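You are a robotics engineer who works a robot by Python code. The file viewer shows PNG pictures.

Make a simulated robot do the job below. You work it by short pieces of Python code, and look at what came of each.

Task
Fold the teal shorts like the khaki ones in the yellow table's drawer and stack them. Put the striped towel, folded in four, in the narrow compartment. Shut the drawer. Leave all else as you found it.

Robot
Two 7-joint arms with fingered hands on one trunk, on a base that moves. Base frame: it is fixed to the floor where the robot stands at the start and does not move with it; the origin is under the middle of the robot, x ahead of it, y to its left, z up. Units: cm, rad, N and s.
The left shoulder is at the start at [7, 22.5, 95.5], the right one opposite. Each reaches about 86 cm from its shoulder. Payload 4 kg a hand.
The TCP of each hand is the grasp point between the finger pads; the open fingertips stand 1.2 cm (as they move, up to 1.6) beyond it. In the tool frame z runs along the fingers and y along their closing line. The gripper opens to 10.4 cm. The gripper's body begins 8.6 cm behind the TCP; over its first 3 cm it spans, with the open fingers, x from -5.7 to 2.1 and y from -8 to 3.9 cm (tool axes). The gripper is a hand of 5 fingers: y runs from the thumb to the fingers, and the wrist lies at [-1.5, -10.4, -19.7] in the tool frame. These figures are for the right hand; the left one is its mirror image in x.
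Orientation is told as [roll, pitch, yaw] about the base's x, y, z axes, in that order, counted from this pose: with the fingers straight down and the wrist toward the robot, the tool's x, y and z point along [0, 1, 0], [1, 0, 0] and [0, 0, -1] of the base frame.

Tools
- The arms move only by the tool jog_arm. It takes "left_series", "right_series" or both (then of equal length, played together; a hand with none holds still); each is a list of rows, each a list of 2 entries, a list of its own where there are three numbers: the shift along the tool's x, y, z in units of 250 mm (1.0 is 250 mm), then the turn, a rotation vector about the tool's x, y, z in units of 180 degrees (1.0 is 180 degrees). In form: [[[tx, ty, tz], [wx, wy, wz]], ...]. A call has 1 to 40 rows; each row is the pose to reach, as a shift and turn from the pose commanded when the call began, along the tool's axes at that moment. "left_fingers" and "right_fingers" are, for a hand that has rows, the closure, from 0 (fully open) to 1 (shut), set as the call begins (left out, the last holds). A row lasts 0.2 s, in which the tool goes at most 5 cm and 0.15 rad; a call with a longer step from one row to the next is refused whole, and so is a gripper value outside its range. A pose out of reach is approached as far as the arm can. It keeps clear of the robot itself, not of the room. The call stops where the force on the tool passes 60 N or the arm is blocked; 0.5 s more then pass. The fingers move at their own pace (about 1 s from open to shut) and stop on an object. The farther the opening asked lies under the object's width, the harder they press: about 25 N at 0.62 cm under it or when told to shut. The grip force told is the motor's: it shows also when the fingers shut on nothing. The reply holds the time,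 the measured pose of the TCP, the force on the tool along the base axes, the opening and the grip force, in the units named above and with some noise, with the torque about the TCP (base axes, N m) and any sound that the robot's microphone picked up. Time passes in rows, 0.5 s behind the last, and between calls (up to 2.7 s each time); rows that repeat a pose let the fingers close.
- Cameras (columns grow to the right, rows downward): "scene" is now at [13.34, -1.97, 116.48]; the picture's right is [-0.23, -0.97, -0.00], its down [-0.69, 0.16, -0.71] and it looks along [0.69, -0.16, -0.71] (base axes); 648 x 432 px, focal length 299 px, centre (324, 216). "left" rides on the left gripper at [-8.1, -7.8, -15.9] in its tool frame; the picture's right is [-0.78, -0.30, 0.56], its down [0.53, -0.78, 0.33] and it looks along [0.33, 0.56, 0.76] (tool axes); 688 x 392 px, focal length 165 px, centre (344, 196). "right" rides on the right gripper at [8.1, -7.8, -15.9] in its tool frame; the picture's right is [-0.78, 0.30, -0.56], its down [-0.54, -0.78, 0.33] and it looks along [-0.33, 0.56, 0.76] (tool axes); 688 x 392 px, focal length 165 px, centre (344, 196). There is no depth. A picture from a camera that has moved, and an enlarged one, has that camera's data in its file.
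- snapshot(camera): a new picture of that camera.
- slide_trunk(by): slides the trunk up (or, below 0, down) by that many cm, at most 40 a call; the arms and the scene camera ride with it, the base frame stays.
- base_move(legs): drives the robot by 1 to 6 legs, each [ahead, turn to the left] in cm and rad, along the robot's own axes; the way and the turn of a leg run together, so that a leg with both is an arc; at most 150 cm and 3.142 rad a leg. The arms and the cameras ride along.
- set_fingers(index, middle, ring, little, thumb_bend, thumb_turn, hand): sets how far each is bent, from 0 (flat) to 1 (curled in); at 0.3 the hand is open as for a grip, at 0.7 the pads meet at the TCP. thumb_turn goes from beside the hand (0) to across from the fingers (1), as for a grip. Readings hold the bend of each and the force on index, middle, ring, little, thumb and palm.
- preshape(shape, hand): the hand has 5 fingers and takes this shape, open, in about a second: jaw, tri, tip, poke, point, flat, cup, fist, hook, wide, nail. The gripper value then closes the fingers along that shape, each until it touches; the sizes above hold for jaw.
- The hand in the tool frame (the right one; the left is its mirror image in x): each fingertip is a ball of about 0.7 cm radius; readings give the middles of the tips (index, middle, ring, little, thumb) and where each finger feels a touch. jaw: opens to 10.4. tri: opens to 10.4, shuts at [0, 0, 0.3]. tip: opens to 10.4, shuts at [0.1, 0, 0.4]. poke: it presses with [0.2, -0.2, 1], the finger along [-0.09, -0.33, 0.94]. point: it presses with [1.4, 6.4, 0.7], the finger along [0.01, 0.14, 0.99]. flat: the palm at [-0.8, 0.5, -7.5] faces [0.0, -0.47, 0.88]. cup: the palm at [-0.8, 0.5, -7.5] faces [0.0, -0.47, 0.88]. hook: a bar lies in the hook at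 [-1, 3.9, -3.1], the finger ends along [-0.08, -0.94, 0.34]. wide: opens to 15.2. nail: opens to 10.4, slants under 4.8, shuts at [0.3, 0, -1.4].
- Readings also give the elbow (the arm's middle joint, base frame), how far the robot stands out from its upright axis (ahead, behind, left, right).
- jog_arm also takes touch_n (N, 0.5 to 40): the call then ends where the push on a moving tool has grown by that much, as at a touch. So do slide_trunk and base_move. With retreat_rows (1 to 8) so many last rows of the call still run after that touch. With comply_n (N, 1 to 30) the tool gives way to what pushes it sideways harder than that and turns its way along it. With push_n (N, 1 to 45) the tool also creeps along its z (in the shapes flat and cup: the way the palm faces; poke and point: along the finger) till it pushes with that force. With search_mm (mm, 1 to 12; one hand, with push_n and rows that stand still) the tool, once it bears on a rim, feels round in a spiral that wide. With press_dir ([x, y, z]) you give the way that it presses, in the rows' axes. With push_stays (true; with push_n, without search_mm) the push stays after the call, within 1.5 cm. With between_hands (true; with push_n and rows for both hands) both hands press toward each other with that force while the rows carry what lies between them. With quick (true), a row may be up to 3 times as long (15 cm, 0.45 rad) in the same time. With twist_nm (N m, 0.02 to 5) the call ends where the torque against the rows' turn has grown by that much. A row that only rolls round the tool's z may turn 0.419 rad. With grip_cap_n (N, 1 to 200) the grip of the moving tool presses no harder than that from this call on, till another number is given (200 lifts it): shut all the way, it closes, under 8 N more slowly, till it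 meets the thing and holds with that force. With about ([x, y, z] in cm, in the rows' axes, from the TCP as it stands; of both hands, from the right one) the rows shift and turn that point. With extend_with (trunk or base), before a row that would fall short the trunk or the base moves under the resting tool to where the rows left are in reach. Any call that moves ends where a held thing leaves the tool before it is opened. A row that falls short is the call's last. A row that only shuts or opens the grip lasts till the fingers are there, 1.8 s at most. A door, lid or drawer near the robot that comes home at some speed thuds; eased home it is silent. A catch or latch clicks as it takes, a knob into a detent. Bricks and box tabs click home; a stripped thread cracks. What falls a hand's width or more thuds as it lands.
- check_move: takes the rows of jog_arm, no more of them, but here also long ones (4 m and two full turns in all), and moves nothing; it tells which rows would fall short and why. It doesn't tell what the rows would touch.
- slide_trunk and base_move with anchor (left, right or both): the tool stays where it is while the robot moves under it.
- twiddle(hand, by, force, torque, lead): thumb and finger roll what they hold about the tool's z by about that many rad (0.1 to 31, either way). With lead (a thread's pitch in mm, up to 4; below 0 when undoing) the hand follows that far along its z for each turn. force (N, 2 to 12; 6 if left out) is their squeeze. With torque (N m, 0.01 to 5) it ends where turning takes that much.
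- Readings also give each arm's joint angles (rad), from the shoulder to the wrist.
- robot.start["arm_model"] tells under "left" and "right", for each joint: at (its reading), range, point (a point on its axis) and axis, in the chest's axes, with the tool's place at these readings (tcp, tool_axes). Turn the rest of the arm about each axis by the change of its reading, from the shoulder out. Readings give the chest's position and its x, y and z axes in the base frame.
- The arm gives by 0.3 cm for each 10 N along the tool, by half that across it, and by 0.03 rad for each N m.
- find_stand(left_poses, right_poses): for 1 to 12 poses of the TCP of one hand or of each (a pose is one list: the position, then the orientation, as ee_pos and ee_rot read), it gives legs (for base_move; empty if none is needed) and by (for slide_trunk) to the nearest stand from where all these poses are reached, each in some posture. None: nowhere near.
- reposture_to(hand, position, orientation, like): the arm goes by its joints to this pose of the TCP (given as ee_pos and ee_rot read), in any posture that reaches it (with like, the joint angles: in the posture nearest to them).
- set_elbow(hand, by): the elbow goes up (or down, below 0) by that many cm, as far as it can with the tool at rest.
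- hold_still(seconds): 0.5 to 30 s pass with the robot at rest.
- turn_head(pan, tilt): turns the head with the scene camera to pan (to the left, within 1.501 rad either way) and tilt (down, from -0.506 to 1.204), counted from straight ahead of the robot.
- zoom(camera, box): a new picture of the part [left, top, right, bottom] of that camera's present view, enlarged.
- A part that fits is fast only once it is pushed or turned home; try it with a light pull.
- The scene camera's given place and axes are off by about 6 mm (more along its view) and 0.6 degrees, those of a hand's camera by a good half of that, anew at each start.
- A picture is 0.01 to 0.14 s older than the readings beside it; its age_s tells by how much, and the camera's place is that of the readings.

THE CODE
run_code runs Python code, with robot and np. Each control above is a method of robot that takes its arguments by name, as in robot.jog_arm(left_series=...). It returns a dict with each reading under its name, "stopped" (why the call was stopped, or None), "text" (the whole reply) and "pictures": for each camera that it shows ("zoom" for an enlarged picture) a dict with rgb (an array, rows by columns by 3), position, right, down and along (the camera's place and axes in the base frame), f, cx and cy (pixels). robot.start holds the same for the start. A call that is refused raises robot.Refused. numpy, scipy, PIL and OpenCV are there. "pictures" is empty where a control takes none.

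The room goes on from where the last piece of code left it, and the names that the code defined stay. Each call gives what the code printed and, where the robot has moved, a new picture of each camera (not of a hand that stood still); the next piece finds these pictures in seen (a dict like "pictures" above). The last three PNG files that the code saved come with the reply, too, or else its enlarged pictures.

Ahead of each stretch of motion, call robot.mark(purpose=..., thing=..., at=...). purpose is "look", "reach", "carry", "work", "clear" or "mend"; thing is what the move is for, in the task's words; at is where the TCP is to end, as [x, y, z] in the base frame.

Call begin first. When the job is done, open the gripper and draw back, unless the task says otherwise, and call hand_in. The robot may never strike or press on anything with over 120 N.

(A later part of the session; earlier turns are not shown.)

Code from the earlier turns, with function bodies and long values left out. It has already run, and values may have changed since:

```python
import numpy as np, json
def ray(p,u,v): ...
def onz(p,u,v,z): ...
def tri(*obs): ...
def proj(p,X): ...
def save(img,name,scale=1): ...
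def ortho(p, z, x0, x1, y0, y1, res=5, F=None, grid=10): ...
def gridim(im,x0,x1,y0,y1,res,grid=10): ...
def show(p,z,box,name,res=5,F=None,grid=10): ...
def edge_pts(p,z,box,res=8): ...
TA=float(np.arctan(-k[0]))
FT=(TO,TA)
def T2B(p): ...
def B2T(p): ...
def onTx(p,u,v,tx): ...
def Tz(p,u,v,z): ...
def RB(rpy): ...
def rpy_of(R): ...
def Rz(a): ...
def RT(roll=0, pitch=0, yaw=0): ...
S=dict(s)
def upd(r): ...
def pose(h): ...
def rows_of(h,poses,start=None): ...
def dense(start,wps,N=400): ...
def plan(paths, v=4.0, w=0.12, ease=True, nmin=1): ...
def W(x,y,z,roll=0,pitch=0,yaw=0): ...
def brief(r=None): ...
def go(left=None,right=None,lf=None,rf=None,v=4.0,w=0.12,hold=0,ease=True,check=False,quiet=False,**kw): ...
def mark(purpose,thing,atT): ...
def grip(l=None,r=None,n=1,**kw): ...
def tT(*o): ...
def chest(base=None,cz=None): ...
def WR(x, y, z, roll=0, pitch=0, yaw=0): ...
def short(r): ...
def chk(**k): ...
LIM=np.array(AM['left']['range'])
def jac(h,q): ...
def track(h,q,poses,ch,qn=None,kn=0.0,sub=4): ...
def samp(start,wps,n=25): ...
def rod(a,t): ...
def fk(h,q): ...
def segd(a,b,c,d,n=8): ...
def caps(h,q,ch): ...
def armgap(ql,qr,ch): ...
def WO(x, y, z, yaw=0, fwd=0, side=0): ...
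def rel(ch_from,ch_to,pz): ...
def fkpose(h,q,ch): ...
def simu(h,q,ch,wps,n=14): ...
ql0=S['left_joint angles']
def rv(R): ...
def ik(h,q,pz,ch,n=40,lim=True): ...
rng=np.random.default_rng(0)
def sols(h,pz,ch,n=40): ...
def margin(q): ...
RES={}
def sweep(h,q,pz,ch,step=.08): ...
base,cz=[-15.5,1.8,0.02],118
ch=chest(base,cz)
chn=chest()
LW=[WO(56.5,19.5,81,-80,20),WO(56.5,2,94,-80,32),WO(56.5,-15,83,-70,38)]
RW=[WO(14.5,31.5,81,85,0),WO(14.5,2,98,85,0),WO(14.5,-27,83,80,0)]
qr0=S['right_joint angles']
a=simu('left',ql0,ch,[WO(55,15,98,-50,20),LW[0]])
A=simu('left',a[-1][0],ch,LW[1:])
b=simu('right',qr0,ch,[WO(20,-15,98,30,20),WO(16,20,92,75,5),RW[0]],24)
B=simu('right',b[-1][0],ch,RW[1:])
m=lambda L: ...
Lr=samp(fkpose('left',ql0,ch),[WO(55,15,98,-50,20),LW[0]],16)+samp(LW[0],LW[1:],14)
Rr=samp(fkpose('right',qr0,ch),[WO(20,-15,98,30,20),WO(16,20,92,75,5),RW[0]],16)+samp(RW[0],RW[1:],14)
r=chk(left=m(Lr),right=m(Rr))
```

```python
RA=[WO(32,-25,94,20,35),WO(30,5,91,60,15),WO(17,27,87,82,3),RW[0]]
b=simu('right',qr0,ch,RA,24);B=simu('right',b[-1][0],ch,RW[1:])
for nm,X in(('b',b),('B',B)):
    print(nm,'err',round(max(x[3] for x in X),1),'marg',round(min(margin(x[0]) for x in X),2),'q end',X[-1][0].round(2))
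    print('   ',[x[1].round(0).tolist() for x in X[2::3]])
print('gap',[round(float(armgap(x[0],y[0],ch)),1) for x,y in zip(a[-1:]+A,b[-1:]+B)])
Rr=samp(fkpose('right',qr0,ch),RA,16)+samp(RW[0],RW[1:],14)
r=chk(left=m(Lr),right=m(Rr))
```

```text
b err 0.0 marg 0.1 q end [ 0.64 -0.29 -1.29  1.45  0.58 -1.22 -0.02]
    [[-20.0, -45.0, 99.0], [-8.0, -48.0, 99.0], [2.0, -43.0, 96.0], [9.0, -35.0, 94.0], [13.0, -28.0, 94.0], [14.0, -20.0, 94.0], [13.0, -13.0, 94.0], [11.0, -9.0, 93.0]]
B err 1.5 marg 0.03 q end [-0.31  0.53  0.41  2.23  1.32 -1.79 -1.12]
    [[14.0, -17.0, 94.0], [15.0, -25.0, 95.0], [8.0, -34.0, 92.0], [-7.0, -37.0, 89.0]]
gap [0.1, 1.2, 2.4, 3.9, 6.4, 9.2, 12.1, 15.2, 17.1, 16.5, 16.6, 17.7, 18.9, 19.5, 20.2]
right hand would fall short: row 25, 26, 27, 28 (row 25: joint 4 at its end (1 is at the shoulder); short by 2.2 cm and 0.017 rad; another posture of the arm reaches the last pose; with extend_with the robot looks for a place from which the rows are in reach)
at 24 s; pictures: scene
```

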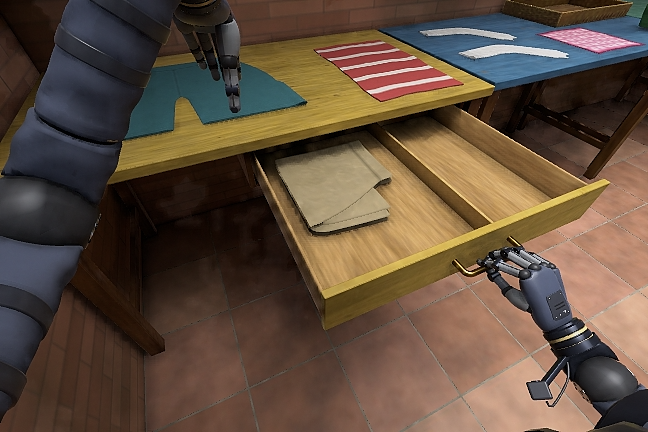

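```python
from scipy.optimize import least_squares
def baseT():
    b=S['robot x, y, heading'];p=B2T([b[0],b[1],0]);return np.array([p[0],p[1],b[2]-TA])
def roll_legs(b,legs,n=1):
    x,y,h=b;out=[]
    for d,t in legs:
        for i in range(n):
            dd,tt=d/n,t/n
            c=dd*np.sinc(tt/2/np.pi);x+=c*np.cos(h+tt/2);y+=c*np.sin(h+tt/2);h+=tt;out.append((x,y,h))
    return np.array(out)
def drive(legs,**k):
    r=upd(robot.base_move(legs=[[float(a),float(b)] for a,b in legs],**k));brief(r);return r
def trunk(to,**k):
    r=upd(robot.slide_trunk(by=float(to-S['chest position'][2]),**k));brief(r);return r
def head(p,t):
    r=upd(robot.turn_head(pan=p,tilt=t));return r
mark('clear','drawer handle',[-51.5,-41,73])
p0,Rc=pose('right')
rows=rows_of('right',[(p0,Rc)]*3+samp((p0,Rc),[W(-49,-41.7,71.5,0,-66),W(-51.5,-41,74,0,-62)],4))
r=upd(robot.jog_arm(right_series=rows,right_fingers=0.55));brief(r)
b0=baseT();goal=np.array([-15.5,1.8,0.02])
f=lambda v:(roll_legs(b0,[[12,v[0]],[v[1],v[2]]])[-1]-goal)*[1,1,50]
v=least_squares(f,[0.1,47,0.1]).x;legs=[[12,v[0]],[v[1],v[2]]];print(legs);print(roll_legs(b0,legs,4).round(2))
```

```text
left T [-14.5  -6.4  98.2] rpy [  0.   -0.1 -11.2] F [0.2, 0.2, 0.2] w 10.37 g 0.1 ff [0.0, 0.0, 0.1, 0.0, 0.1, 0.0] elb [-31.  18.  95.] q [ 1.52  0.   -0.68  1.33  0.56 -2.01  0.74]
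right T [-51.8 -40.9  74. ] rpy [  0.7 -62.1  -0.3] F [0.1, 0.2, 0.1] w 4.55 g 0.1 ff [0.0, 0.0, 0.0, 0.0, 0.0, 0.0] elb [-101.  -29.   82.] q [-1.16  0.45  0.73  2.23  0.02  0.57  0.82]
base T [-74.7   4.4] -0.195 chest z 95.54 t 27.7
  > right joints allow a turn about the tool's z of: [0.873, -2.967]
[[12, np.float64(0.1322376624115353)], [np.float64(47.37203496235594), np.float64(0.08287015001957454)]]
[[-7.179e+01  3.820e+00 -1.600e-01]
 [-6.882e+01  3.390e+00 -1.300e-01]
 [-6.584e+01  3.050e+00 -1.000e-01]
 [-6.285e+01  2.820e+00 -6.000e-02]
 [-5.102e+01  2.190e+00 -4.000e-02]
 [-3.918e+01  1.820e+00 -2.000e-02]
 [-2.734e+01  1.690e+00 -0.000e+00]
 [-1.550e+01  1.800e+00  2.000e-02]]
at 28 s; pictures: scene, right
```

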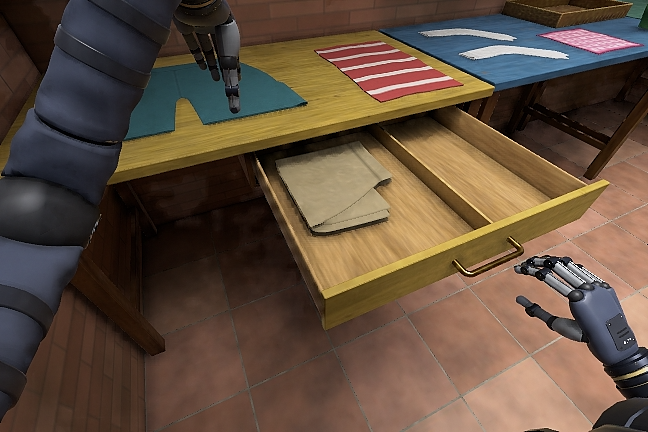

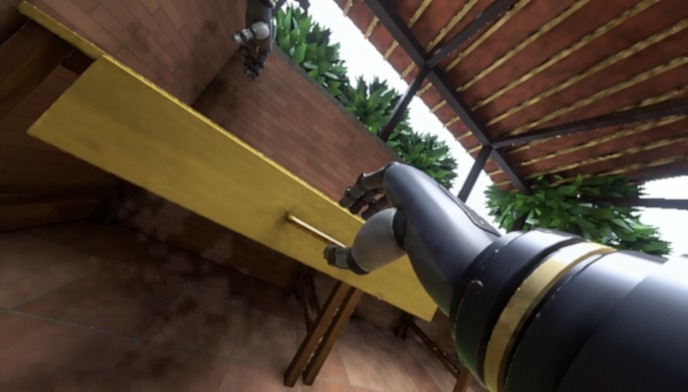

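```python
mark('reach','teal shorts',[14.5,31.5,81])
trunk(118)
r=drive(legs,touch_n=10) if False else drive(legs)
r=head(0.0,1.0)
```

```text
left T [-14.4  -6.5 120.6] rpy [  0.   -0.1 -11.2] F [-0.8, 1.2, -0.3] w 10.37 g 0.1 ff [0.0, 0.0, 0.1, 0.0, 0.1, 0.0] elb [-31.  18. 118.] q [ 1.52  0.   -0.68  1.33  0.57 -2.01  0.74]
right T [-51.7 -40.8  96.4] rpy [  0.7 -62.2  -0.4] F [0.1, 0.9, -0.6] w 4.55 g 0.0 ff [0.0, 0.1, 0.0, 0.1, 0.1, 0.1] elb [-101.  -29.  105.] q [-1.16  0.45  0.72  2.23  0.03  0.57  0.82]
base T [-74.7   4.4] -0.195 chest z 117.96 t 31.2
left T [ 45.7   3.9 120.7] rpy [-0.1 -0.   1. ] F [0.4, 0.0, 0.6] w 10.36 g 0.1 ff [0.0, 0.0, 0.0, 0.0, 0.0, 0.1] elb [ 24.  24. 118.] q [ 1.52  0.   -0.68  1.33  0.57 -2.01  0.74]
right T [ 16.5 -37.8  96.6] rpy [  0.8 -62.2  11.8] F [0.4, 0.4, 0.9] w 4.55 g 0.1 ff [0.0, 0.0, 0.0, 0.1, 0.1, 0.0] elb [-34. -37. 105.] q [-1.16  0.45  0.73  2.23  0.03  0.57  0.82]
base T [-15.6   1.5] 0.017 chest z 118.01 t 35.5
at 37 s; pictures: scene, right, left
```

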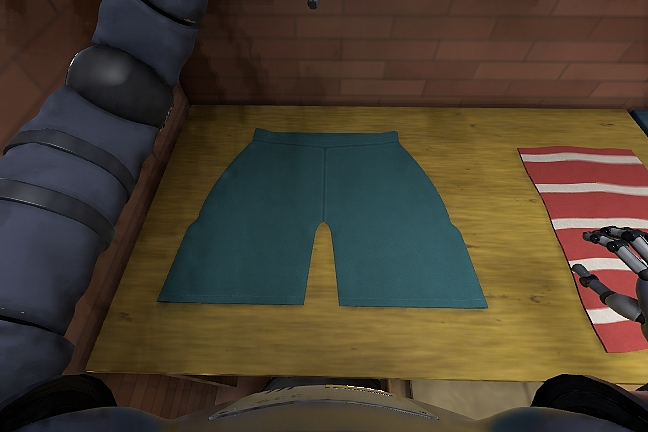

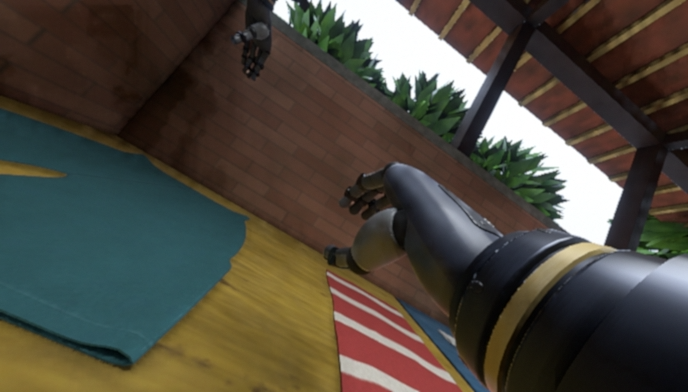

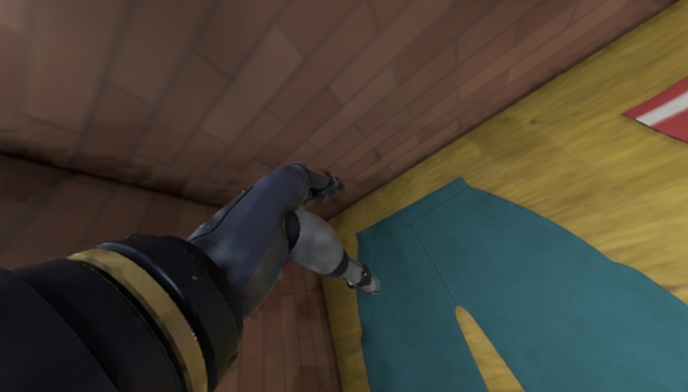

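```python
P1=dict(seen)
zA=robot.zoom(camera='scene',box=[140,100,510,340])['pictures']['zoom']
zB=robot.zoom(camera='right',box=[0,280,200,392])['pictures']['zoom']
show(zA,81,(-2,72,-36,48),'o1.png',res=11,F=FT,grid=5)
show(P1['left'],81,(-2,72,-36,48),'o2.png',res=11,F=FT,grid=5)
save(zB['rgb'],'a.png')
```

```text
at 37 s; pictures: o1.png, o2.png, a.png
```

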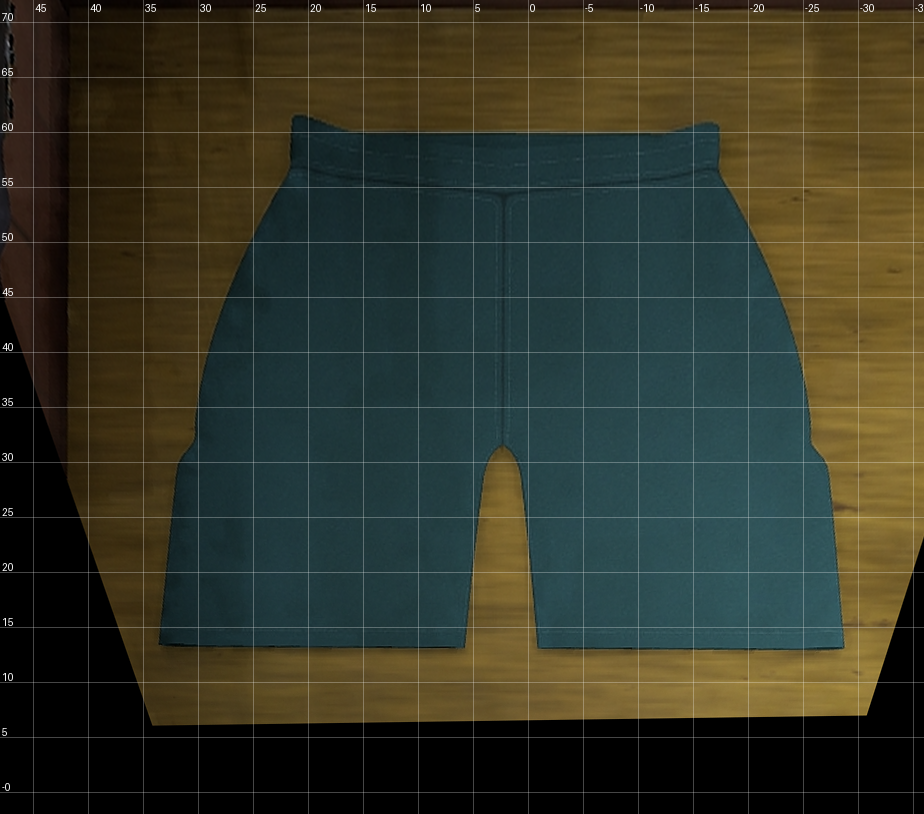

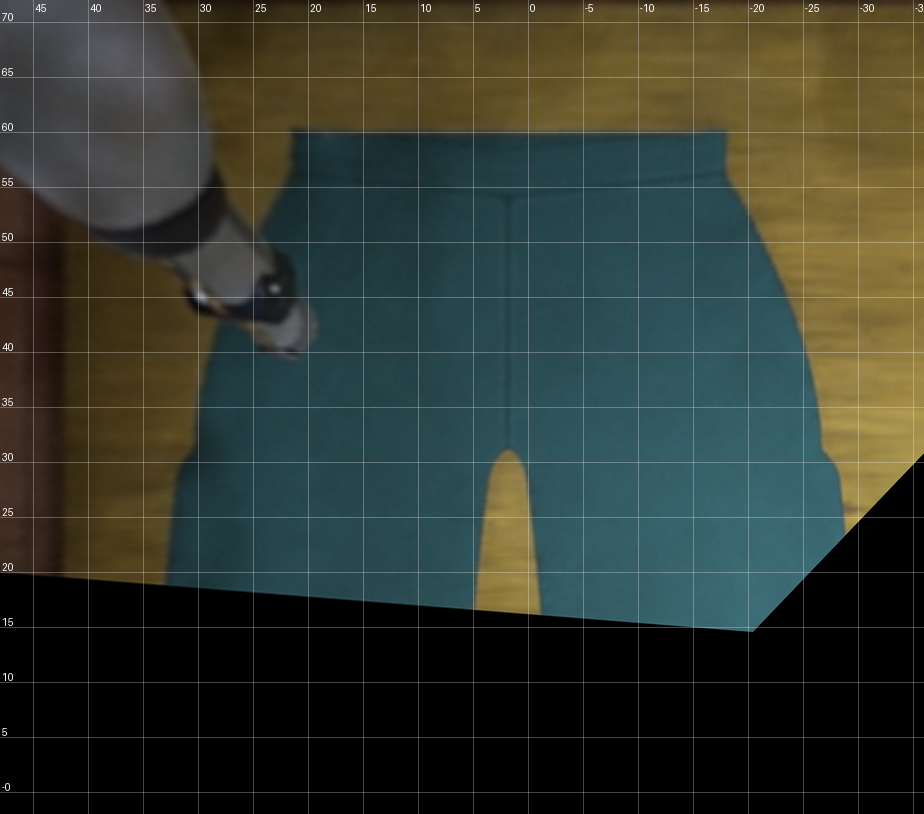

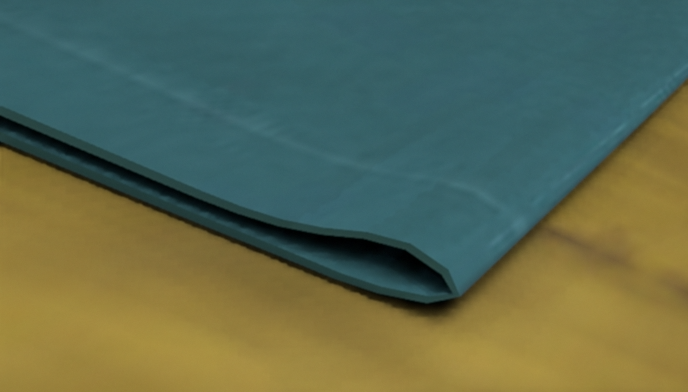

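```python
def fore(h,wps,q=None,ch=None,n=16,pr=True):
    ch=ch or chest();q=S[h+'_joint angles'] if q is None else q
    X=simu(h,q,ch,wps,n)
    if pr:
        print(h,'err',round(max(x[3] for x in X),1),'marg',round(min(margin(x[0]) for x in X),2),'q end',X[-1][0].round(2),'elb zmin',round(min(x[1][2] for x in X),1),'ymax',round(max(x[1][1] for x in X),1))
        print('   ',[x[1].round(0).astype(int).tolist() for x in X[n//6::max(1,n//5)]+X[-1:]])
    return X
pre=WO(15,31.5,86,88,0)
for RA in([WO(32,-25,96,20,35),WO(30,5,93,60,15),pre],[WO(33,-28,98,10,5),WO(32,5,94,40,-5),pre],[WO(33,-28,98,50,30,-10),WO(30,5,94,90,15),pre],[WO(34,-25,99,30,10,-20),WO(28,8,94,75,0,-15),pre]):
    b=fore('right',RA,n=24)
    B=fore('right',[WO(15,32,81,88)],q=b[-1][0],n=3,pr=False)
    B=fore('right',[WO(15,14,94,90,0,0),WO(15,-2,97,90,0,15),WO(15,-27,83.5,90,0,38)],q=B[-1][0],n=20)
    print('gap to left',min(armgap(S['left_joint angles'],x[0],chest()) for x in b+B[:5]).round(1))
```

```text
right err 0.0 marg 0.04 q end [ 0.83 -0.3  -1.33  1.49  0.75 -1.25  0.04] elb zmin 96.9 ymax -8.9
    [[-14, -51, 106], [1, -48, 102], [12, -37, 97], [17, -27, 97], [17, -16, 97], [15, -9, 97]]
right err 0.0 marg 0.05 q end [-0.46  1.13  0.02  1.75  2.45 -1.31 -1.89] elb zmin 95.9 ymax -11.0
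    [[17, -17, 97], [17, -28, 97], [5, -45, 99], [-8, -53, 110], [-12, -51, 105], [-12, -51, 105]]
gap to left 1.5
right err 31.7 marg 0.0 q end [-1.14  2.53  1.1   2.39  1.46 -0.5   0.31] elb zmin 105.7 ymax -37.9
    [[-10, -54, 114], [6, -50, 126], [18, -38, 129], [18, -38, 129], [18, -38, 129], [18, -38, 129]]
right err 12.6 marg 0.01 q end [-0.32  1.39 -0.35  1.75  2.75 -1.17 -2.14] elb zmin 111.1 ymax -37.9
    [[18, -38, 129], [18, -38, 129], [6, -50, 124], [-5, -54, 117], [-8, -53, 111], [-8, -53, 111]]
gap to left 14.3
right err 0.5 marg 0.0 q end [ 0.58 -0.38 -1.13  1.49 -2.61  1.4   2.97] elb zmin 93.4 ymax -6.6
    [[-15, -53, 113], [0, -51, 107], [12, -40, 100], [18, -28, 98], [16, -15, 96], [9, -7, 93]]
right err 0.0 marg 0.0 q end [-0.24  0.49  0.46  1.75 -1.25  1.89  1.64] elb zmin 88.4 ymax -8.8
    [[10, -13, 92], [10, -20, 90], [2, -32, 88], [-9, -37, 89], [-13, -37, 90], [-13, -37, 90]]
gap to left 1.4
right err 31.5 marg 0.0 q end [-1.14  2.54  1.1   2.39  1.46 -0.49  0.31] elb zmin 105.7 ymax -37.7
    [[-11, -54, 114], [9, -48, 127], [18, -38, 129], [18, -38, 129], [18, -38, 129], [18, -38, 129]]
right err 12.5 marg 0.01 q end [-1.14  1.95  0.02  1.76  0.29  1.14  0.41] elb zmin 121.1 ymax -37.7
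    [[18, -38, 129], [18, -38, 129], [10, -42, 136], [7, -46, 132], [4, -51, 121], [4, -51, 121]]
gap to left 13.8
at 37 s; pictures: none, as the robot has not moved
```

```python
mark('reach','teal shorts',[15,32.3,81.2])
RA=[WO(32,-25,96,20,35),WO(30,5,92,60,15),WO(15,31.8,84.5,88,0)]
r=go(right=RA,check=True)
if 'every row' in r['text']:
    r=go(right=RA,rf=0.6,v=4.5,w=0.135);print(S['right_fingertips'])
```

```text
23 rows: every row is in reach
right fingertips at the last pose, as now bent (base frame): [[59.4, 47.4, 84.0], [61.0, 47.7, 84.0], [62.7, 48.1, 84.4], [64.2, 48.5, 85.6], [61.0, 41.5, 84.1]]
left T [ 45.7   3.8 120.6] rpy [-0.1 -0.   1. ] F [-1.2, 0.0, -0.1] w 10.36 g 0.1 ff [0.1, 0.0, 0.0, 0.0, 0.1, 0.0] elb [ 24.  24. 118.] q [ 1.52  0.   -0.68  1.33  0.57 -2.01  0.74]
right T [15.1 31.9 84.5] rpy [-0.2  0.2 87.6] F [0.1, -0.1, 0.8] w 4.15 g 0.0 ff [0.0, 0.0, 0.0, 0.0, 0.1, 0.1] elb [ 19. -10. 102.] q [ 1.03 -0.28 -1.55  1.45  0.91 -1.04  0.21]
base T [-15.6   1.5] 0.017 chest z 117.94 t 41.5
  > right joints allow a turn about the tool's z of: [0.349, -0.349]
[[0.66, 2.76, 0.37], [-1.16, 2.82, 0.34], [-2.67, 2.88, 0.03], [-4.32, 3.13, -1.16], [-0.02, -2.87, 0.32]]
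at 41 s; pictures: scene, right
```

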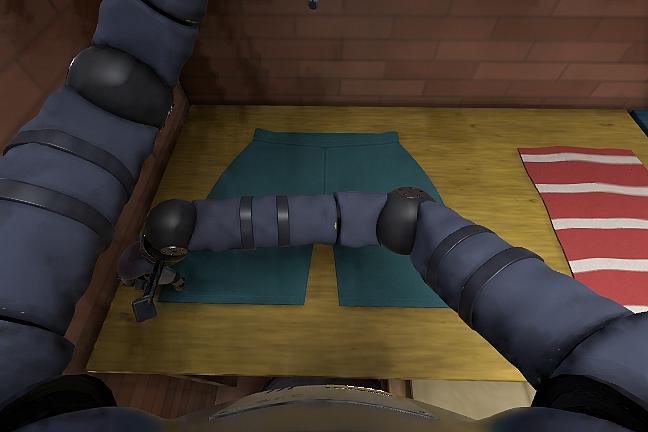

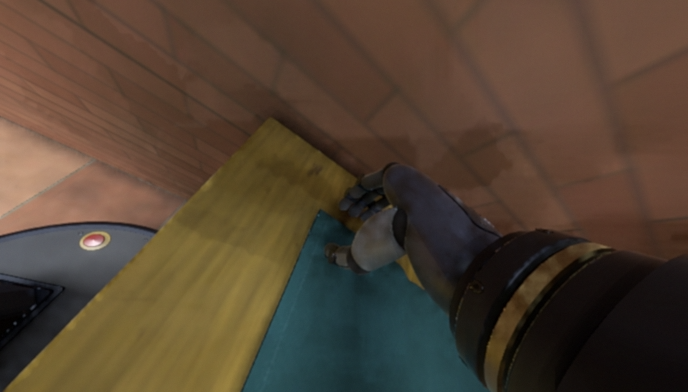

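```python
def zoomat(cam,XT,half=60,name=None,scale=1):
    p=robot.snapshot(camera=cam)['pictures'][cam]
    u,v=proj(p,T2B(XT));H,Wd=p['rgb'].shape[:2];hw=half*Wd/H
    u=np.clip(u,hw,Wd-hw);v=np.clip(v,half,H-half)
    zz=robot.zoom(camera=cam,box=[float(u-hw),float(v-half),float(u+hw),float(v+half)])['pictures']['zoom']
    if name: save(bright(zz['rgb']),name,scale)
    return zz
def bright(im):
    f=im.astype(float);k=200/max(np.percentile(f.max(-1),99),40);return np.clip(f*max(k,1),0,255).astype(np.uint8)
def tipsT(h):
    p,R=pose(h);return B2T(p+np.array(S[h+'_fingertips'])@R.T).round(2)
zz=zoomat('right',[14,32,81],50,'a.png')
zz['rgb']=bright(zz['rgb'])
show(zz,80.8,(4,22,22,42),'o1.png',res=35,F=FT,grid=2)
print(tipsT('right'));print([proj(zz,T2B(t)).round(0) for t in tipsT('right')])
```

```text
[[14.59 34.68 84.09]
 [16.41 34.67 84.12]
 [17.92 34.66 84.44]
 [19.57 34.85 85.63]
 [15.03 29.03 84.16]]
[array([431., 111.]), array([475., 138.]), array([515., 157.]), array([577., 166.]), array([391., 288.])]
at 41 s; pictures: a.png, o1.png
```

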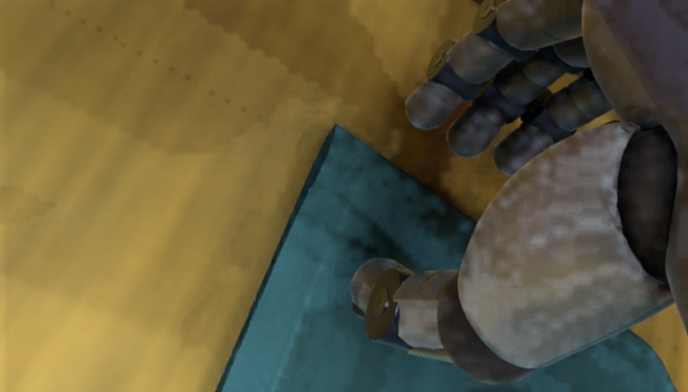

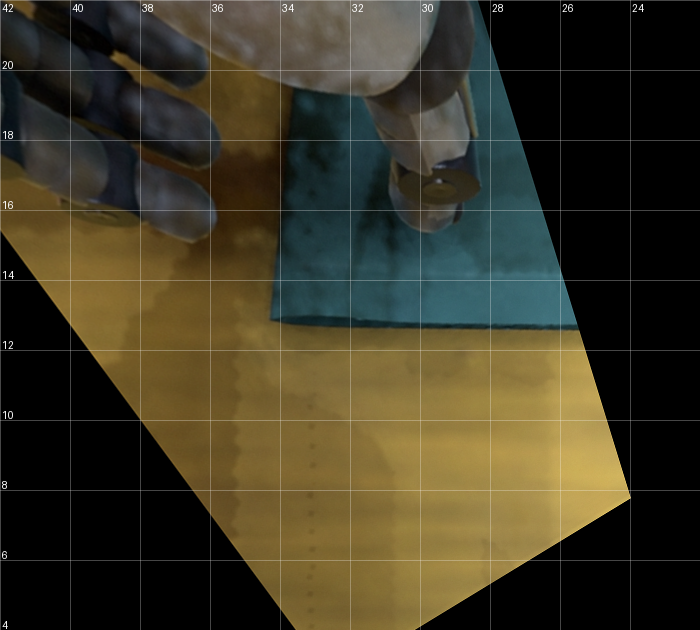

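```python
r=go(right=[WO(15,32.3,82.8,90),WO(15,32.3,80.0,90)],v=0.6,ease=False,touch_n=4)
print(tipsT('right'))
zz=zoomat('right',[15,32,81],40,'a.png')
```

```text
STOPPED: stopped in row 7 (right hand): the force on the tool changed by as much as was asked; the commanded pose now lies on the row's line, as far along as the tool got
left T [ 45.8   3.8 120.6] rpy [-0.1 -0.   1. ] F [0.4, -0.6, 0.3] w 10.36 g 0.1 ff [0.0, 0.0, 0.0, 0.0, 0.1, 0.0] elb [ 24.  24. 118.] q [ 1.52  0.   -0.68  1.33  0.57 -2.01  0.74]
right T [14.9 32.2 81.3] rpy [ 0.4 -0.2 90.5] F [0.1, 0.6, 1.2] w 4.19 g 0.0 ff [0.0, 0.0, 0.0, 0.0, 0.0, 0.1] elb [ 18.  -9. 101.] q [ 0.99 -0.28 -1.58  1.38  0.93 -0.97  0.1 ]
base T [-15.6   1.5] 0.017 chest z 117.93 t 43.6
  > right joints allow a turn about the tool's z of: [0.175, -0.175]
  > stopped in row 7 (right hand): the force on the tool changed by as much as was asked; the commanded pose now lies on the row's line, as far along as the tool got
[[14.22 34.94 80.98]
 [16.04 35.02 81.  ]
 [17.55 35.09 81.3 ]
 [19.2  35.35 82.48]
 [14.94 29.32 81.01]]
at 44 s; pictures: scene, right, a.png
```

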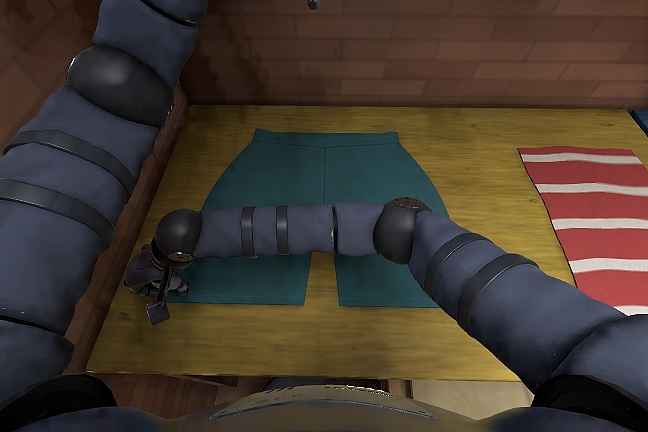

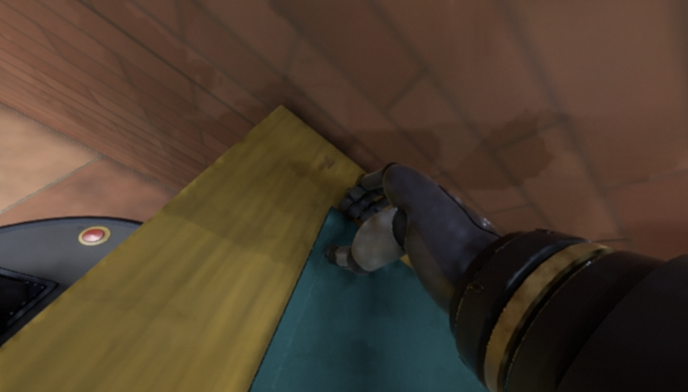

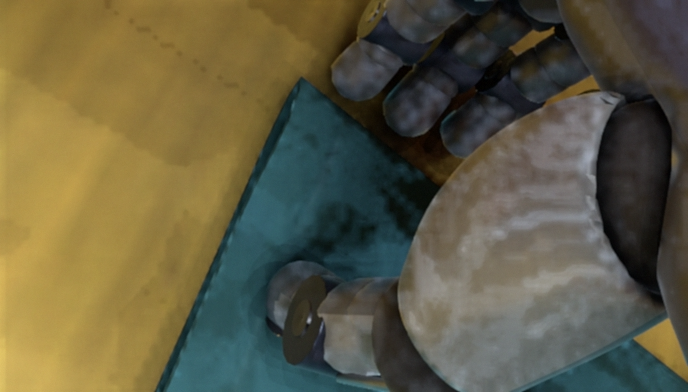

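```python
r=grip(r=0.6,n=4,push_n=7)
r=grip(r=1.0,n=8,push_n=7,grip_cap_n=7)
print(tipsT('right'))
zz=zoomat('right',[15,32,81],40,'a.png')
```

```text
left T [ 45.7   3.8 120.6] rpy [-0.1 -0.   1. ] F [0.6, 0.2, 0.2] w 10.36 g 0.3 ff [0.1, 0.0, 0.0, 0.0, 0.0, 0.0] elb [ 24.  24. 118.] q [ 1.52  0.   -0.68  1.33  0.57 -2.01  0.74]
right T [14.9 32.2 81.4] rpy [ 0.4 -0.2 90.5] F [0.0, -0.8, 6.7] w 4.22 g 0.1 ff [0.0, 0.0, 0.1, 0.1, 0.0, 0.1] elb [ 18.  -9. 101.] q [ 0.98 -0.28 -1.58  1.38  0.93 -0.97  0.1 ]
base T [-15.6   1.5] 0.017 chest z 117.94 t 44.6
  > right joints allow a turn about the tool's z of: [0.175, -0.175]
left T [ 45.6   3.6 120.8] rpy [0.1 0.1 0.8] F [0.0, 0.5, 0.2] w 10.36 g 0.1 ff [0.0, 0.0, 0.0, 0.0, 0.0, 0.0] elb [ 24.  24. 118.] q [ 1.52  0.   -0.68  1.33  0.57 -2.01  0.74]
right T [14.9 32.1 81.2] rpy [ 0.3 -0.2 90.5] F [1.7, -2.7, 8.4] w 0.18 g 7.1 ff [0.0, 0.0, 0.1, 0.1, 0.0, 0.1] elb [ 18. -10. 101.] q [ 0.98 -0.28 -1.58  1.38  0.93 -0.97  0.1 ]
base T [-15.6   1.5] 0.017 chest z 117.93 t 46.9
  > right joints allow a turn about the tool's z of: [0.175, -0.175]
[[14.33 31.9  80.93]
 [16.   32.02 80.79]
 [17.66 32.09 81.18]
 [19.21 32.33 82.51]
 [15.01 30.19 80.91]]
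at 47 s; pictures: scene, right, a.png
```

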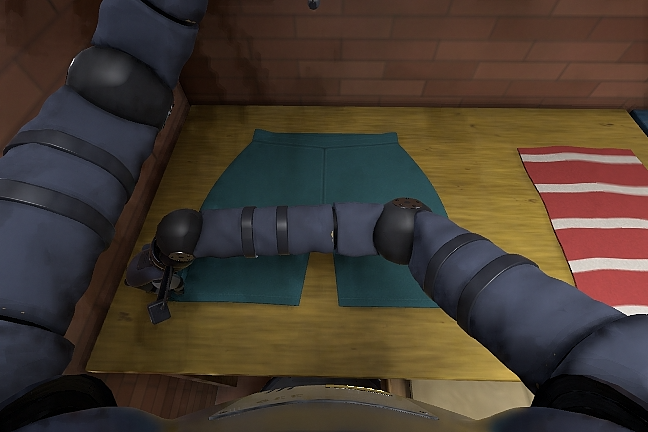

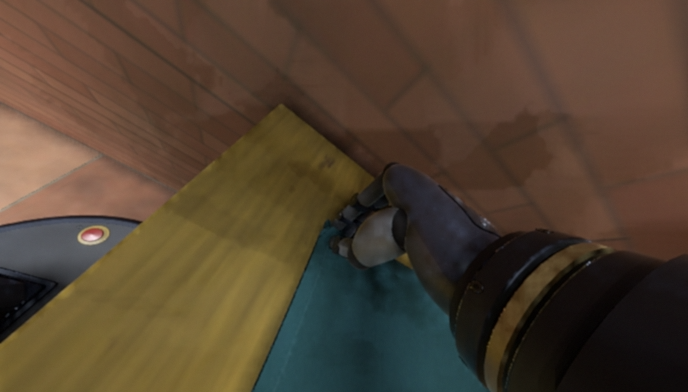

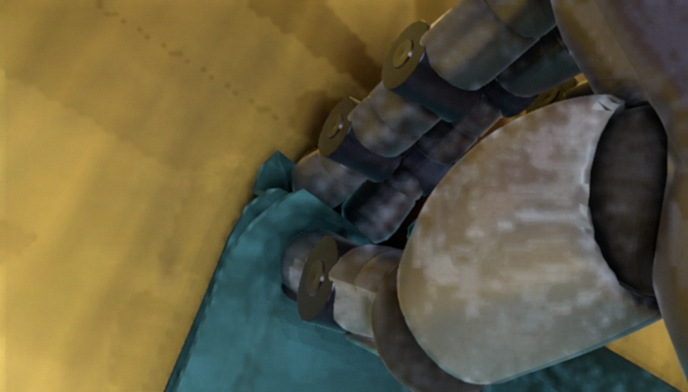

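```python
mark('work','teal shorts',[15,15,92])
r=go(right=[WO(15,29,85,90),WO(15,16,92,90,0,3)],v=2.0,grip_cap_n=10)
zz=zoomat('right',[15,16,90],90,'a.png')
```

```text
left T [ 45.8   3.8 120.7] rpy [0.1 0.  0.9] F [-0.5, -0.1, 0.0] w 10.36 g 0.1 ff [0.1, 0.1, 0.0, 0.0, 0.0, 0.0] elb [ 24.  24. 118.] q [ 1.52  0.   -0.68  1.33  0.57 -2.01  0.74]
right T [15.  16.1 91.7] rpy [-0.1 -2.8 89.7] F [0.8, 0.6, -0.7] w 0.01 g 9.9 ff [0.1, 0.0, 0.0, 0.0, 0.1, 0.0] elb [ 22. -25. 105.] q [ 1.17  0.21 -1.46  2.08  1.04 -1.11  0.29]
base T [-15.6   1.5] 0.017 chest z 118.05 t 49.7
  > right joints allow a turn about the tool's z of: [1.92, -1.571]
at 50 s; pictures: scene, right, a.png
```

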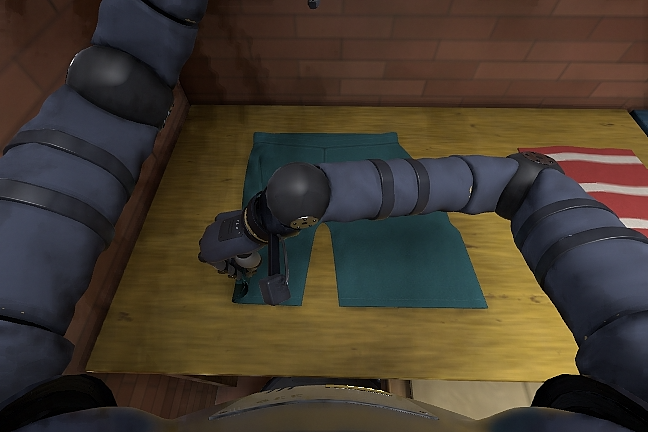

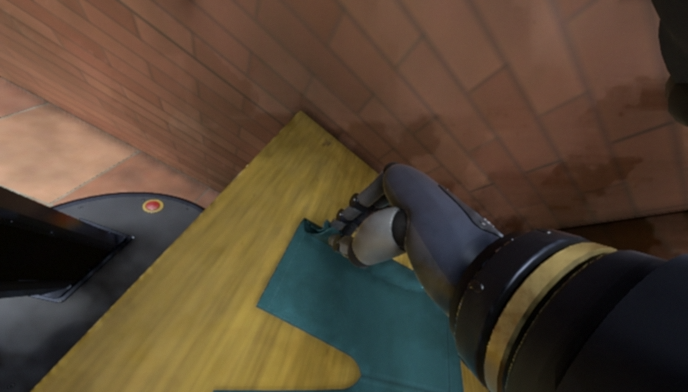

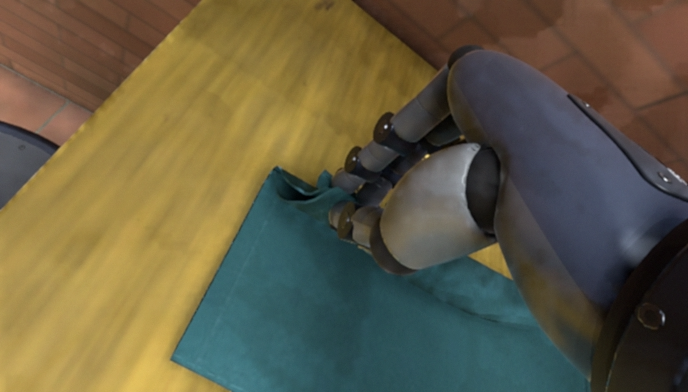

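```python
zz=zoomat('scene',[48,15,81],60,'a.png',1.4)
zl_=zoomat('left',[48,15,81],90,'b.png',1.4)
zz['rgb']=bright(zz['rgb']);show(zz,81,(35,66,-2,32),'o1.png',res=22,F=FT,grid=2)
```

```text
at 50 s; pictures: a.png, b.png, o1.png
```

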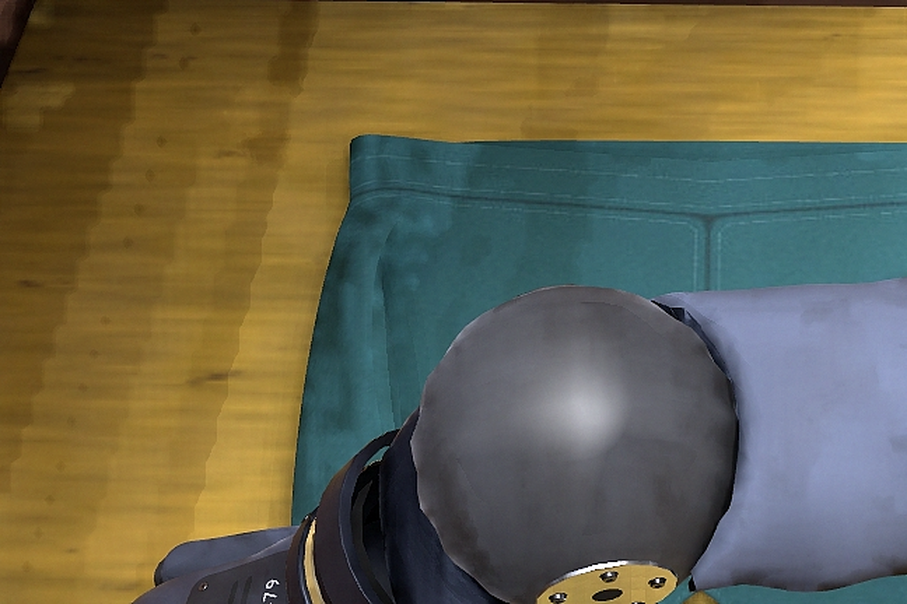

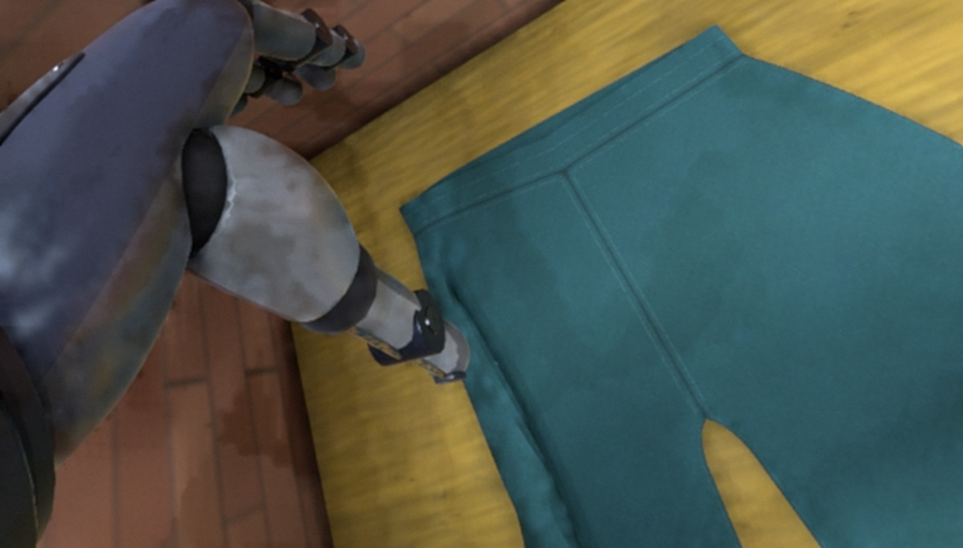

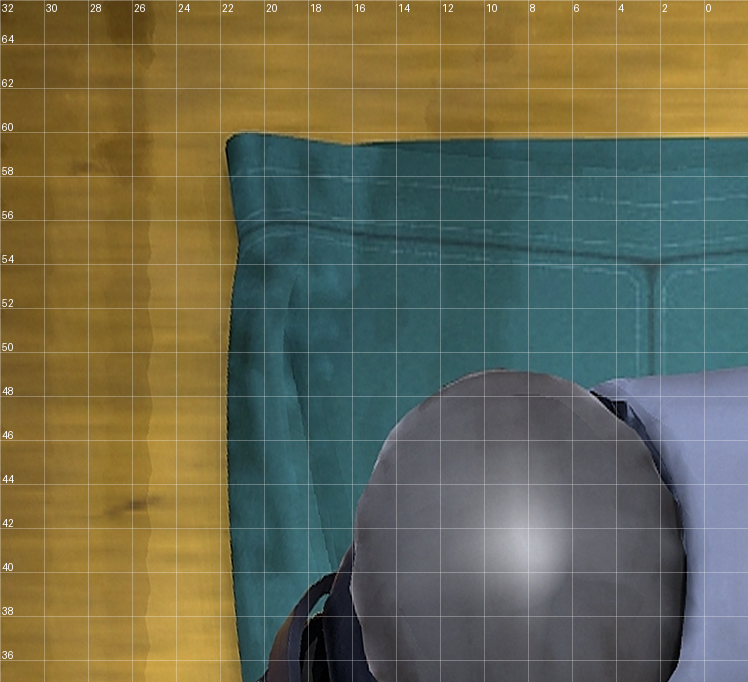

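```python
preL=WO(57,19.3,84.5,-85,19,-4)
for LA in([WO(59,10,104,-35,18),preL],[WO(60,8,103,-30,25),WO(59.5,16,91,-65,19),preL],[WO(57,6,104,-15,10),WO(59,15,91,-60,15),preL]):
    a=fore('left',LA,n=20)
    print('  gap',min(armgap(x[0],S['right_joint angles'],chest()) for x in a).round(1))
    A=fore('left',[WO(57,19.6,81.3,-85,19,-4),WO(57,12,89,-85,25,0),WO(57,0,92,-80,32,0),WO(57,-15,83.5,-72,40,0)],q=a[-1][0],n=16)
```

```text
left err 0.0 marg 0.09 q end [ 1.08  0.29 -0.65  0.63  1.42 -1.19 -1.64] elb zmin 104.3 ymax 33.5
    [[24, 27, 114], [23, 30, 109], [21, 33, 106], [20, 33, 105], [20, 33, 104], [20, 33, 104]]
  gap 6.8
left err 0.0 marg 0.13 q end [ 1.   -0.27 -0.93  0.58  0.68 -0.42 -0.84] elb zmin 101.6 ymax 32.8
    [[19, 33, 103], [20, 32, 103], [21, 28, 103], [20, 23, 102], [19, 17, 102], [19, 14, 102]]
left err 0.0 marg 0.11 q end [ 1.1   0.31 -0.76  0.63  1.52 -1.15 -1.64] elb zmin 104.9 ymax 34.5
    [[24, 26, 113], [22, 29, 108], [20, 33, 105], [20, 34, 106], [20, 33, 105], [20, 33, 105]]
  gap 6.3
left err 0.0 marg 0.15 q end [ 1.03 -0.25 -1.04  0.58  0.74 -0.39 -0.77] elb zmin 102.4 ymax 33.7
    [[20, 34, 104], [20, 33, 104], [21, 29, 104], [21, 24, 104], [20, 18, 102], [19, 15, 103]]
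left err 0.0 marg 0.09 q end [ 1.08  0.29 -0.67  0.63  1.44 -1.18 -1.64] elb zmin 104.4 ymax 33.1
    [[24, 25, 113], [23, 28, 108], [21, 32, 105], [20, 33, 105], [20, 33, 104], [20, 33, 104]]
  gap 5.3
left err 0.0 marg 0.13 q end [ 1.   -0.27 -0.95  0.58  0.7  -0.41 -0.83] elb zmin 101.7 ymax 33.0
    [[20, 33, 103], [20, 32, 104], [21, 28, 103], [21, 24, 103], [19, 17, 102], [19, 14, 102]]
at 50 s; pictures: none, as the robot has not moved
```

```python
def elbmax(h,poses,ch=None):
    ch=ch or chest();sx=1 if h=='left' else -1;sh=B2T(ch[0]+ch[1]@np.array([7,22.5*sx,0]));o=[]
    for p,R in poses:
        w_=B2T(p+R@np.array([1.5*sx,-10.4,-19.7]));d=np.linalg.norm(w_-sh);u=(w_-sh)/d
        a_=(33.05**2-31.07**2+d*d)/(2*d);rr=np.sqrt(max(0,33.05**2-a_*a_));c=sh+a_*u
        o.append((c[1]+rr*np.sqrt(1-u[1]**2),c[2]-rr*np.sqrt(1-u[2]**2),d))
    return np.array(o).round(1)
LA=[WO(59,9,104,-30,16),WO(59,16,91,-62,17),preL]
e=elbmax('left',samp(pose('left'),LA,12));print(e.T)
r=go(left=LA,check=True)
if e[:,0].max()<35.8 and 'every row' in r['text']:
    mark('reach','teal shorts',[57,19.6,81.3])
    r=go(left=LA,lf=0.6,v=4.0,w=0.125)
    zz=zoomat('left',[57,20,81],50,'a.png');zz['rgb']=bright(zz['rgb'])
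    show(zz,80.8,(46,66,10,30),'o1.png',res=33,F=FT,grid=2);print(tipsT('left'))
```

```text
[[ 31.4  31.9  32.5  33.5  34.8  36.2  37.2  37.7  37.6  37.1  36.5  35.6]
 [111.6 110.  108.3 106.5 104.5 102.6 101.6 101.  100.9 101.3 101.7 102.4]
 [ 53.6  54.2  54.8  55.1  55.2  55.2  56.   57.1  58.5  59.9  61.1  62.1]]
16 rows: every row is in reach
left fingertips at the last pose, as now bent (base frame): [[105.1, 34.8, 84.5], [106.7, 35.3, 85.0], [108.1, 35.7, 85.9], [108.8, 36.4, 88.2], [102.4, 46.2, 83.7]]
at 50 s; pictures: scene
```

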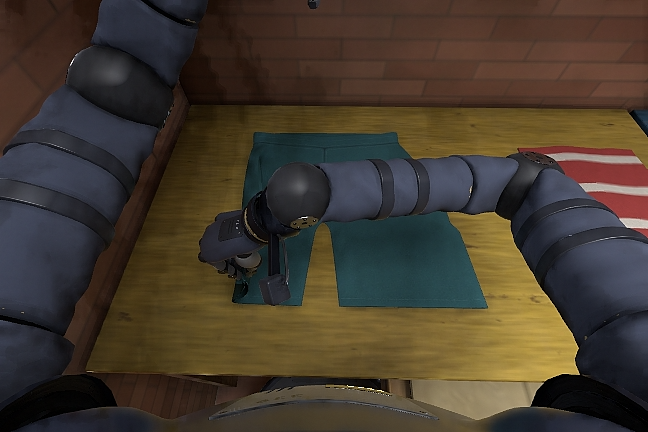

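```python
LA=[WO(61,4,106,-35,14),WO(59.5,12,91,-72,18),preL]
e=elbmax('left',samp(pose('left'),LA,12));print(e.T);a=fore('left',LA,n=20);print('  gap',min(armgap(x[0],S['right_joint angles'],chest()) for x in a).round(1))
r=go(left=LA,check=True)
if e[:,0].max()<35.8 and 'every row' in r['text']:
    mark('reach','teal shorts',[57,19.6,81.3])
    r=go(left=LA,lf=0.6,v=4.0,w=0.125)
    zz=zoomat('left',[57,20,81],50,'a.png');zz['rgb']=bright(zz['rgb'])
    show(zz,80.8,(46,66,10,30),'o1.png',res=33,F=FT,grid=2);print(tipsT('left'))
```

```text
[[ 29.9  28.9  28.3  28.2  29.1  30.3  31.5  32.5  33.   33.5  34.6  35.6]
 [112.7 112.2 111.7 110.7 108.9 107.2 105.7 104.4 103.7 103.3 102.6 102.4]
 [ 54.9  56.7  58.1  59.   59.2  59.2  59.4  59.8  60.5  61.2  61.6  62.1]]
left err 0.0 marg 0.12 q end [ 1.07  0.27 -0.59  0.63  1.37 -1.21 -1.64] elb zmin 104.0 ymax 32.4
    [[24, 23, 116], [24, 25, 112], [23, 27, 108], [22, 30, 106], [20, 32, 104], [20, 32, 104]]
  gap 5.1
16 rows: every row is in reach
left fingertips at the last pose, as now bent (base frame): [[105.1, 34.8, 84.5], [106.7, 35.3, 85.0], [108.1, 35.7, 85.9], [108.8, 36.4, 88.2], [102.4, 46.2, 83.7]]
left T [56.9 19.4 84.4] rpy [ 18.6  -5.7 -85.3] F [0.5, -0.8, -0.6] w 4.0 g 0.0 ff [0.0, 0.0, 0.1, 0.0, 0.0, 0.0] elb [ 20.  33. 104.] q [ 1.08  0.3  -0.68  0.64  1.46 -1.17 -1.64]
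right T [14.9 16.3 91.8] rpy [-0.1 -3.1 89.8] F [0.4, -0.6, -0.4] w 0.01 g 10.2 ff [0.0, 0.1, 0.0, 0.1, 0.0, 0.0] elb [ 22. -25. 106.] q [ 1.17  0.21 -1.47  2.07  1.04 -1.09  0.29]
base T [-15.6   1.5] 0.017 chest z 118.24 t 53.4
  > left joints allow a turn about the tool's z of: [0.175, -1.92]
[[56.69 16.5  84.07]
 [58.3  16.66 84.61]
 [59.67 16.82 85.5 ]
 [60.73 16.8  87.19]
 [56.87 22.07 83.8 ]]
at 53 s; pictures: scene, left, a.png, o1.png
```

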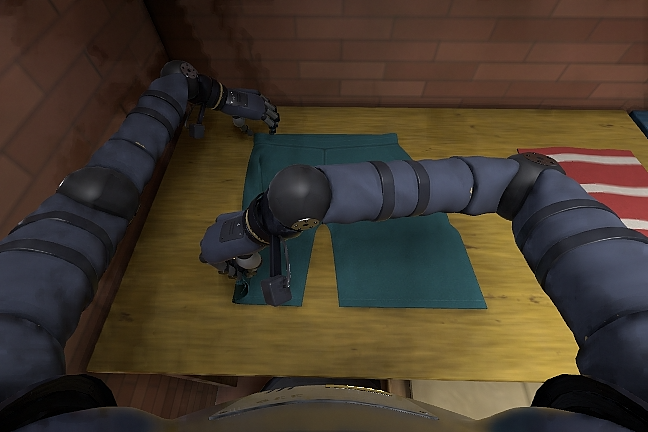

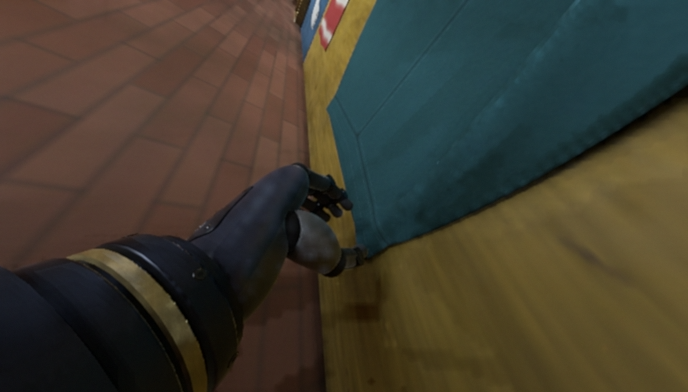

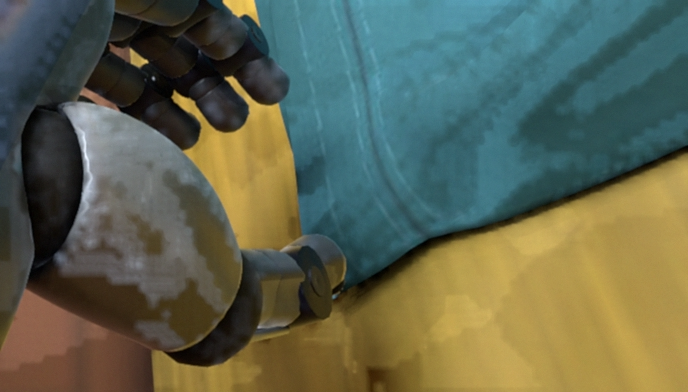

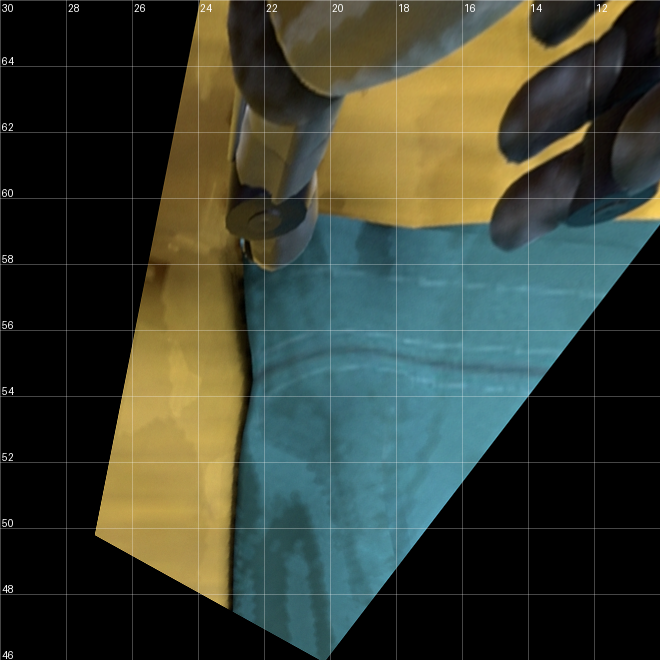

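```python
r=go(left=[WO(56.6,20.7,83,-86,17,-2.5),WO(56.6,20.7,80.2,-86,17,-2.5)],v=0.6,ease=False,touch_n=4,quiet=True);print(r['stopped'],tipsT('left'))
r=grip(l=0.6,n=4,push_n=7)
r=grip(l=1.0,n=7,push_n=7,grip_cap_n=7)
print(tipsT('left'))
zz=zoomat('left',[57,20,81],40,'a.png')
```

```text
stopped in row 9 (left hand): the force on the tool changed by as much as was asked; the commanded pose now lies on the row's line, as far along as the tool got [[56.41 17.83 81.12]
 [58.   17.89 81.56]
 [59.41 18.   82.42]
 [60.52 17.9  84.07]
 [56.55 23.42 81.  ]]
left T [56.7 20.6 81.5] rpy [ 17.   -3.8 -86.1] F [-2.7, 0.1, 5.5] w 3.99 g 0.0 ff [0.0, 0.0, 0.0, 0.1, 3.3, 0.1] elb [ 21.  31. 105.] q [ 1.12  0.23 -0.68  0.41  1.46 -1.18 -1.78]
right T [14.9 16.2 91.7] rpy [-0.1 -3.1 89.8] F [0.5, 0.2, 0.7] w 0.01 g 10.3 ff [0.0, 0.1, 0.1, 0.1, 0.1, 0.0] elb [ 22. -25. 106.] q [ 1.17  0.21 -1.47  2.07  1.04 -1.09  0.29]
base T [-15.6   1.5] 0.017 chest z 118.17 t 56.7
  > left joints allow a turn about the tool's z of: [0.0, -2.094]
left T [56.8 20.4 81.5] rpy [ 16.8  -3.8 -86.2] F [0.3, -2.2, 5.9] w 0.01 g 7.5 ff [0.0, 0.1, 0.0, 0.0, 0.0, 0.0] elb [ 22.  31. 106.] q [ 1.13  0.22 -0.68  0.38  1.46 -1.18 -1.8 ]
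right T [14.9 16.1 91.7] rpy [-0.1 -3.1 89.8] F [0.2, 0.6, -0.8] w 0.01 g 9.7 ff [0.0, 0.0, 0.0, 0.0, 0.1, 0.0] elb [ 22. -25. 106.] q [ 1.17  0.21 -1.47  2.07  1.04 -1.09  0.29]
base T [-15.6   1.5] 0.017 chest z 118.16 t 59.2
  > left joints allow a turn about the tool's z of: [0.0, -2.094]
[[56.52 18.85 81.12]
 [58.14 20.17 81.28]
 [59.53 20.48 82.21]
 [60.55 20.39 83.92]
 [56.72 21.01 81.11]]
at 59 s; pictures: scene, left, a.png
```

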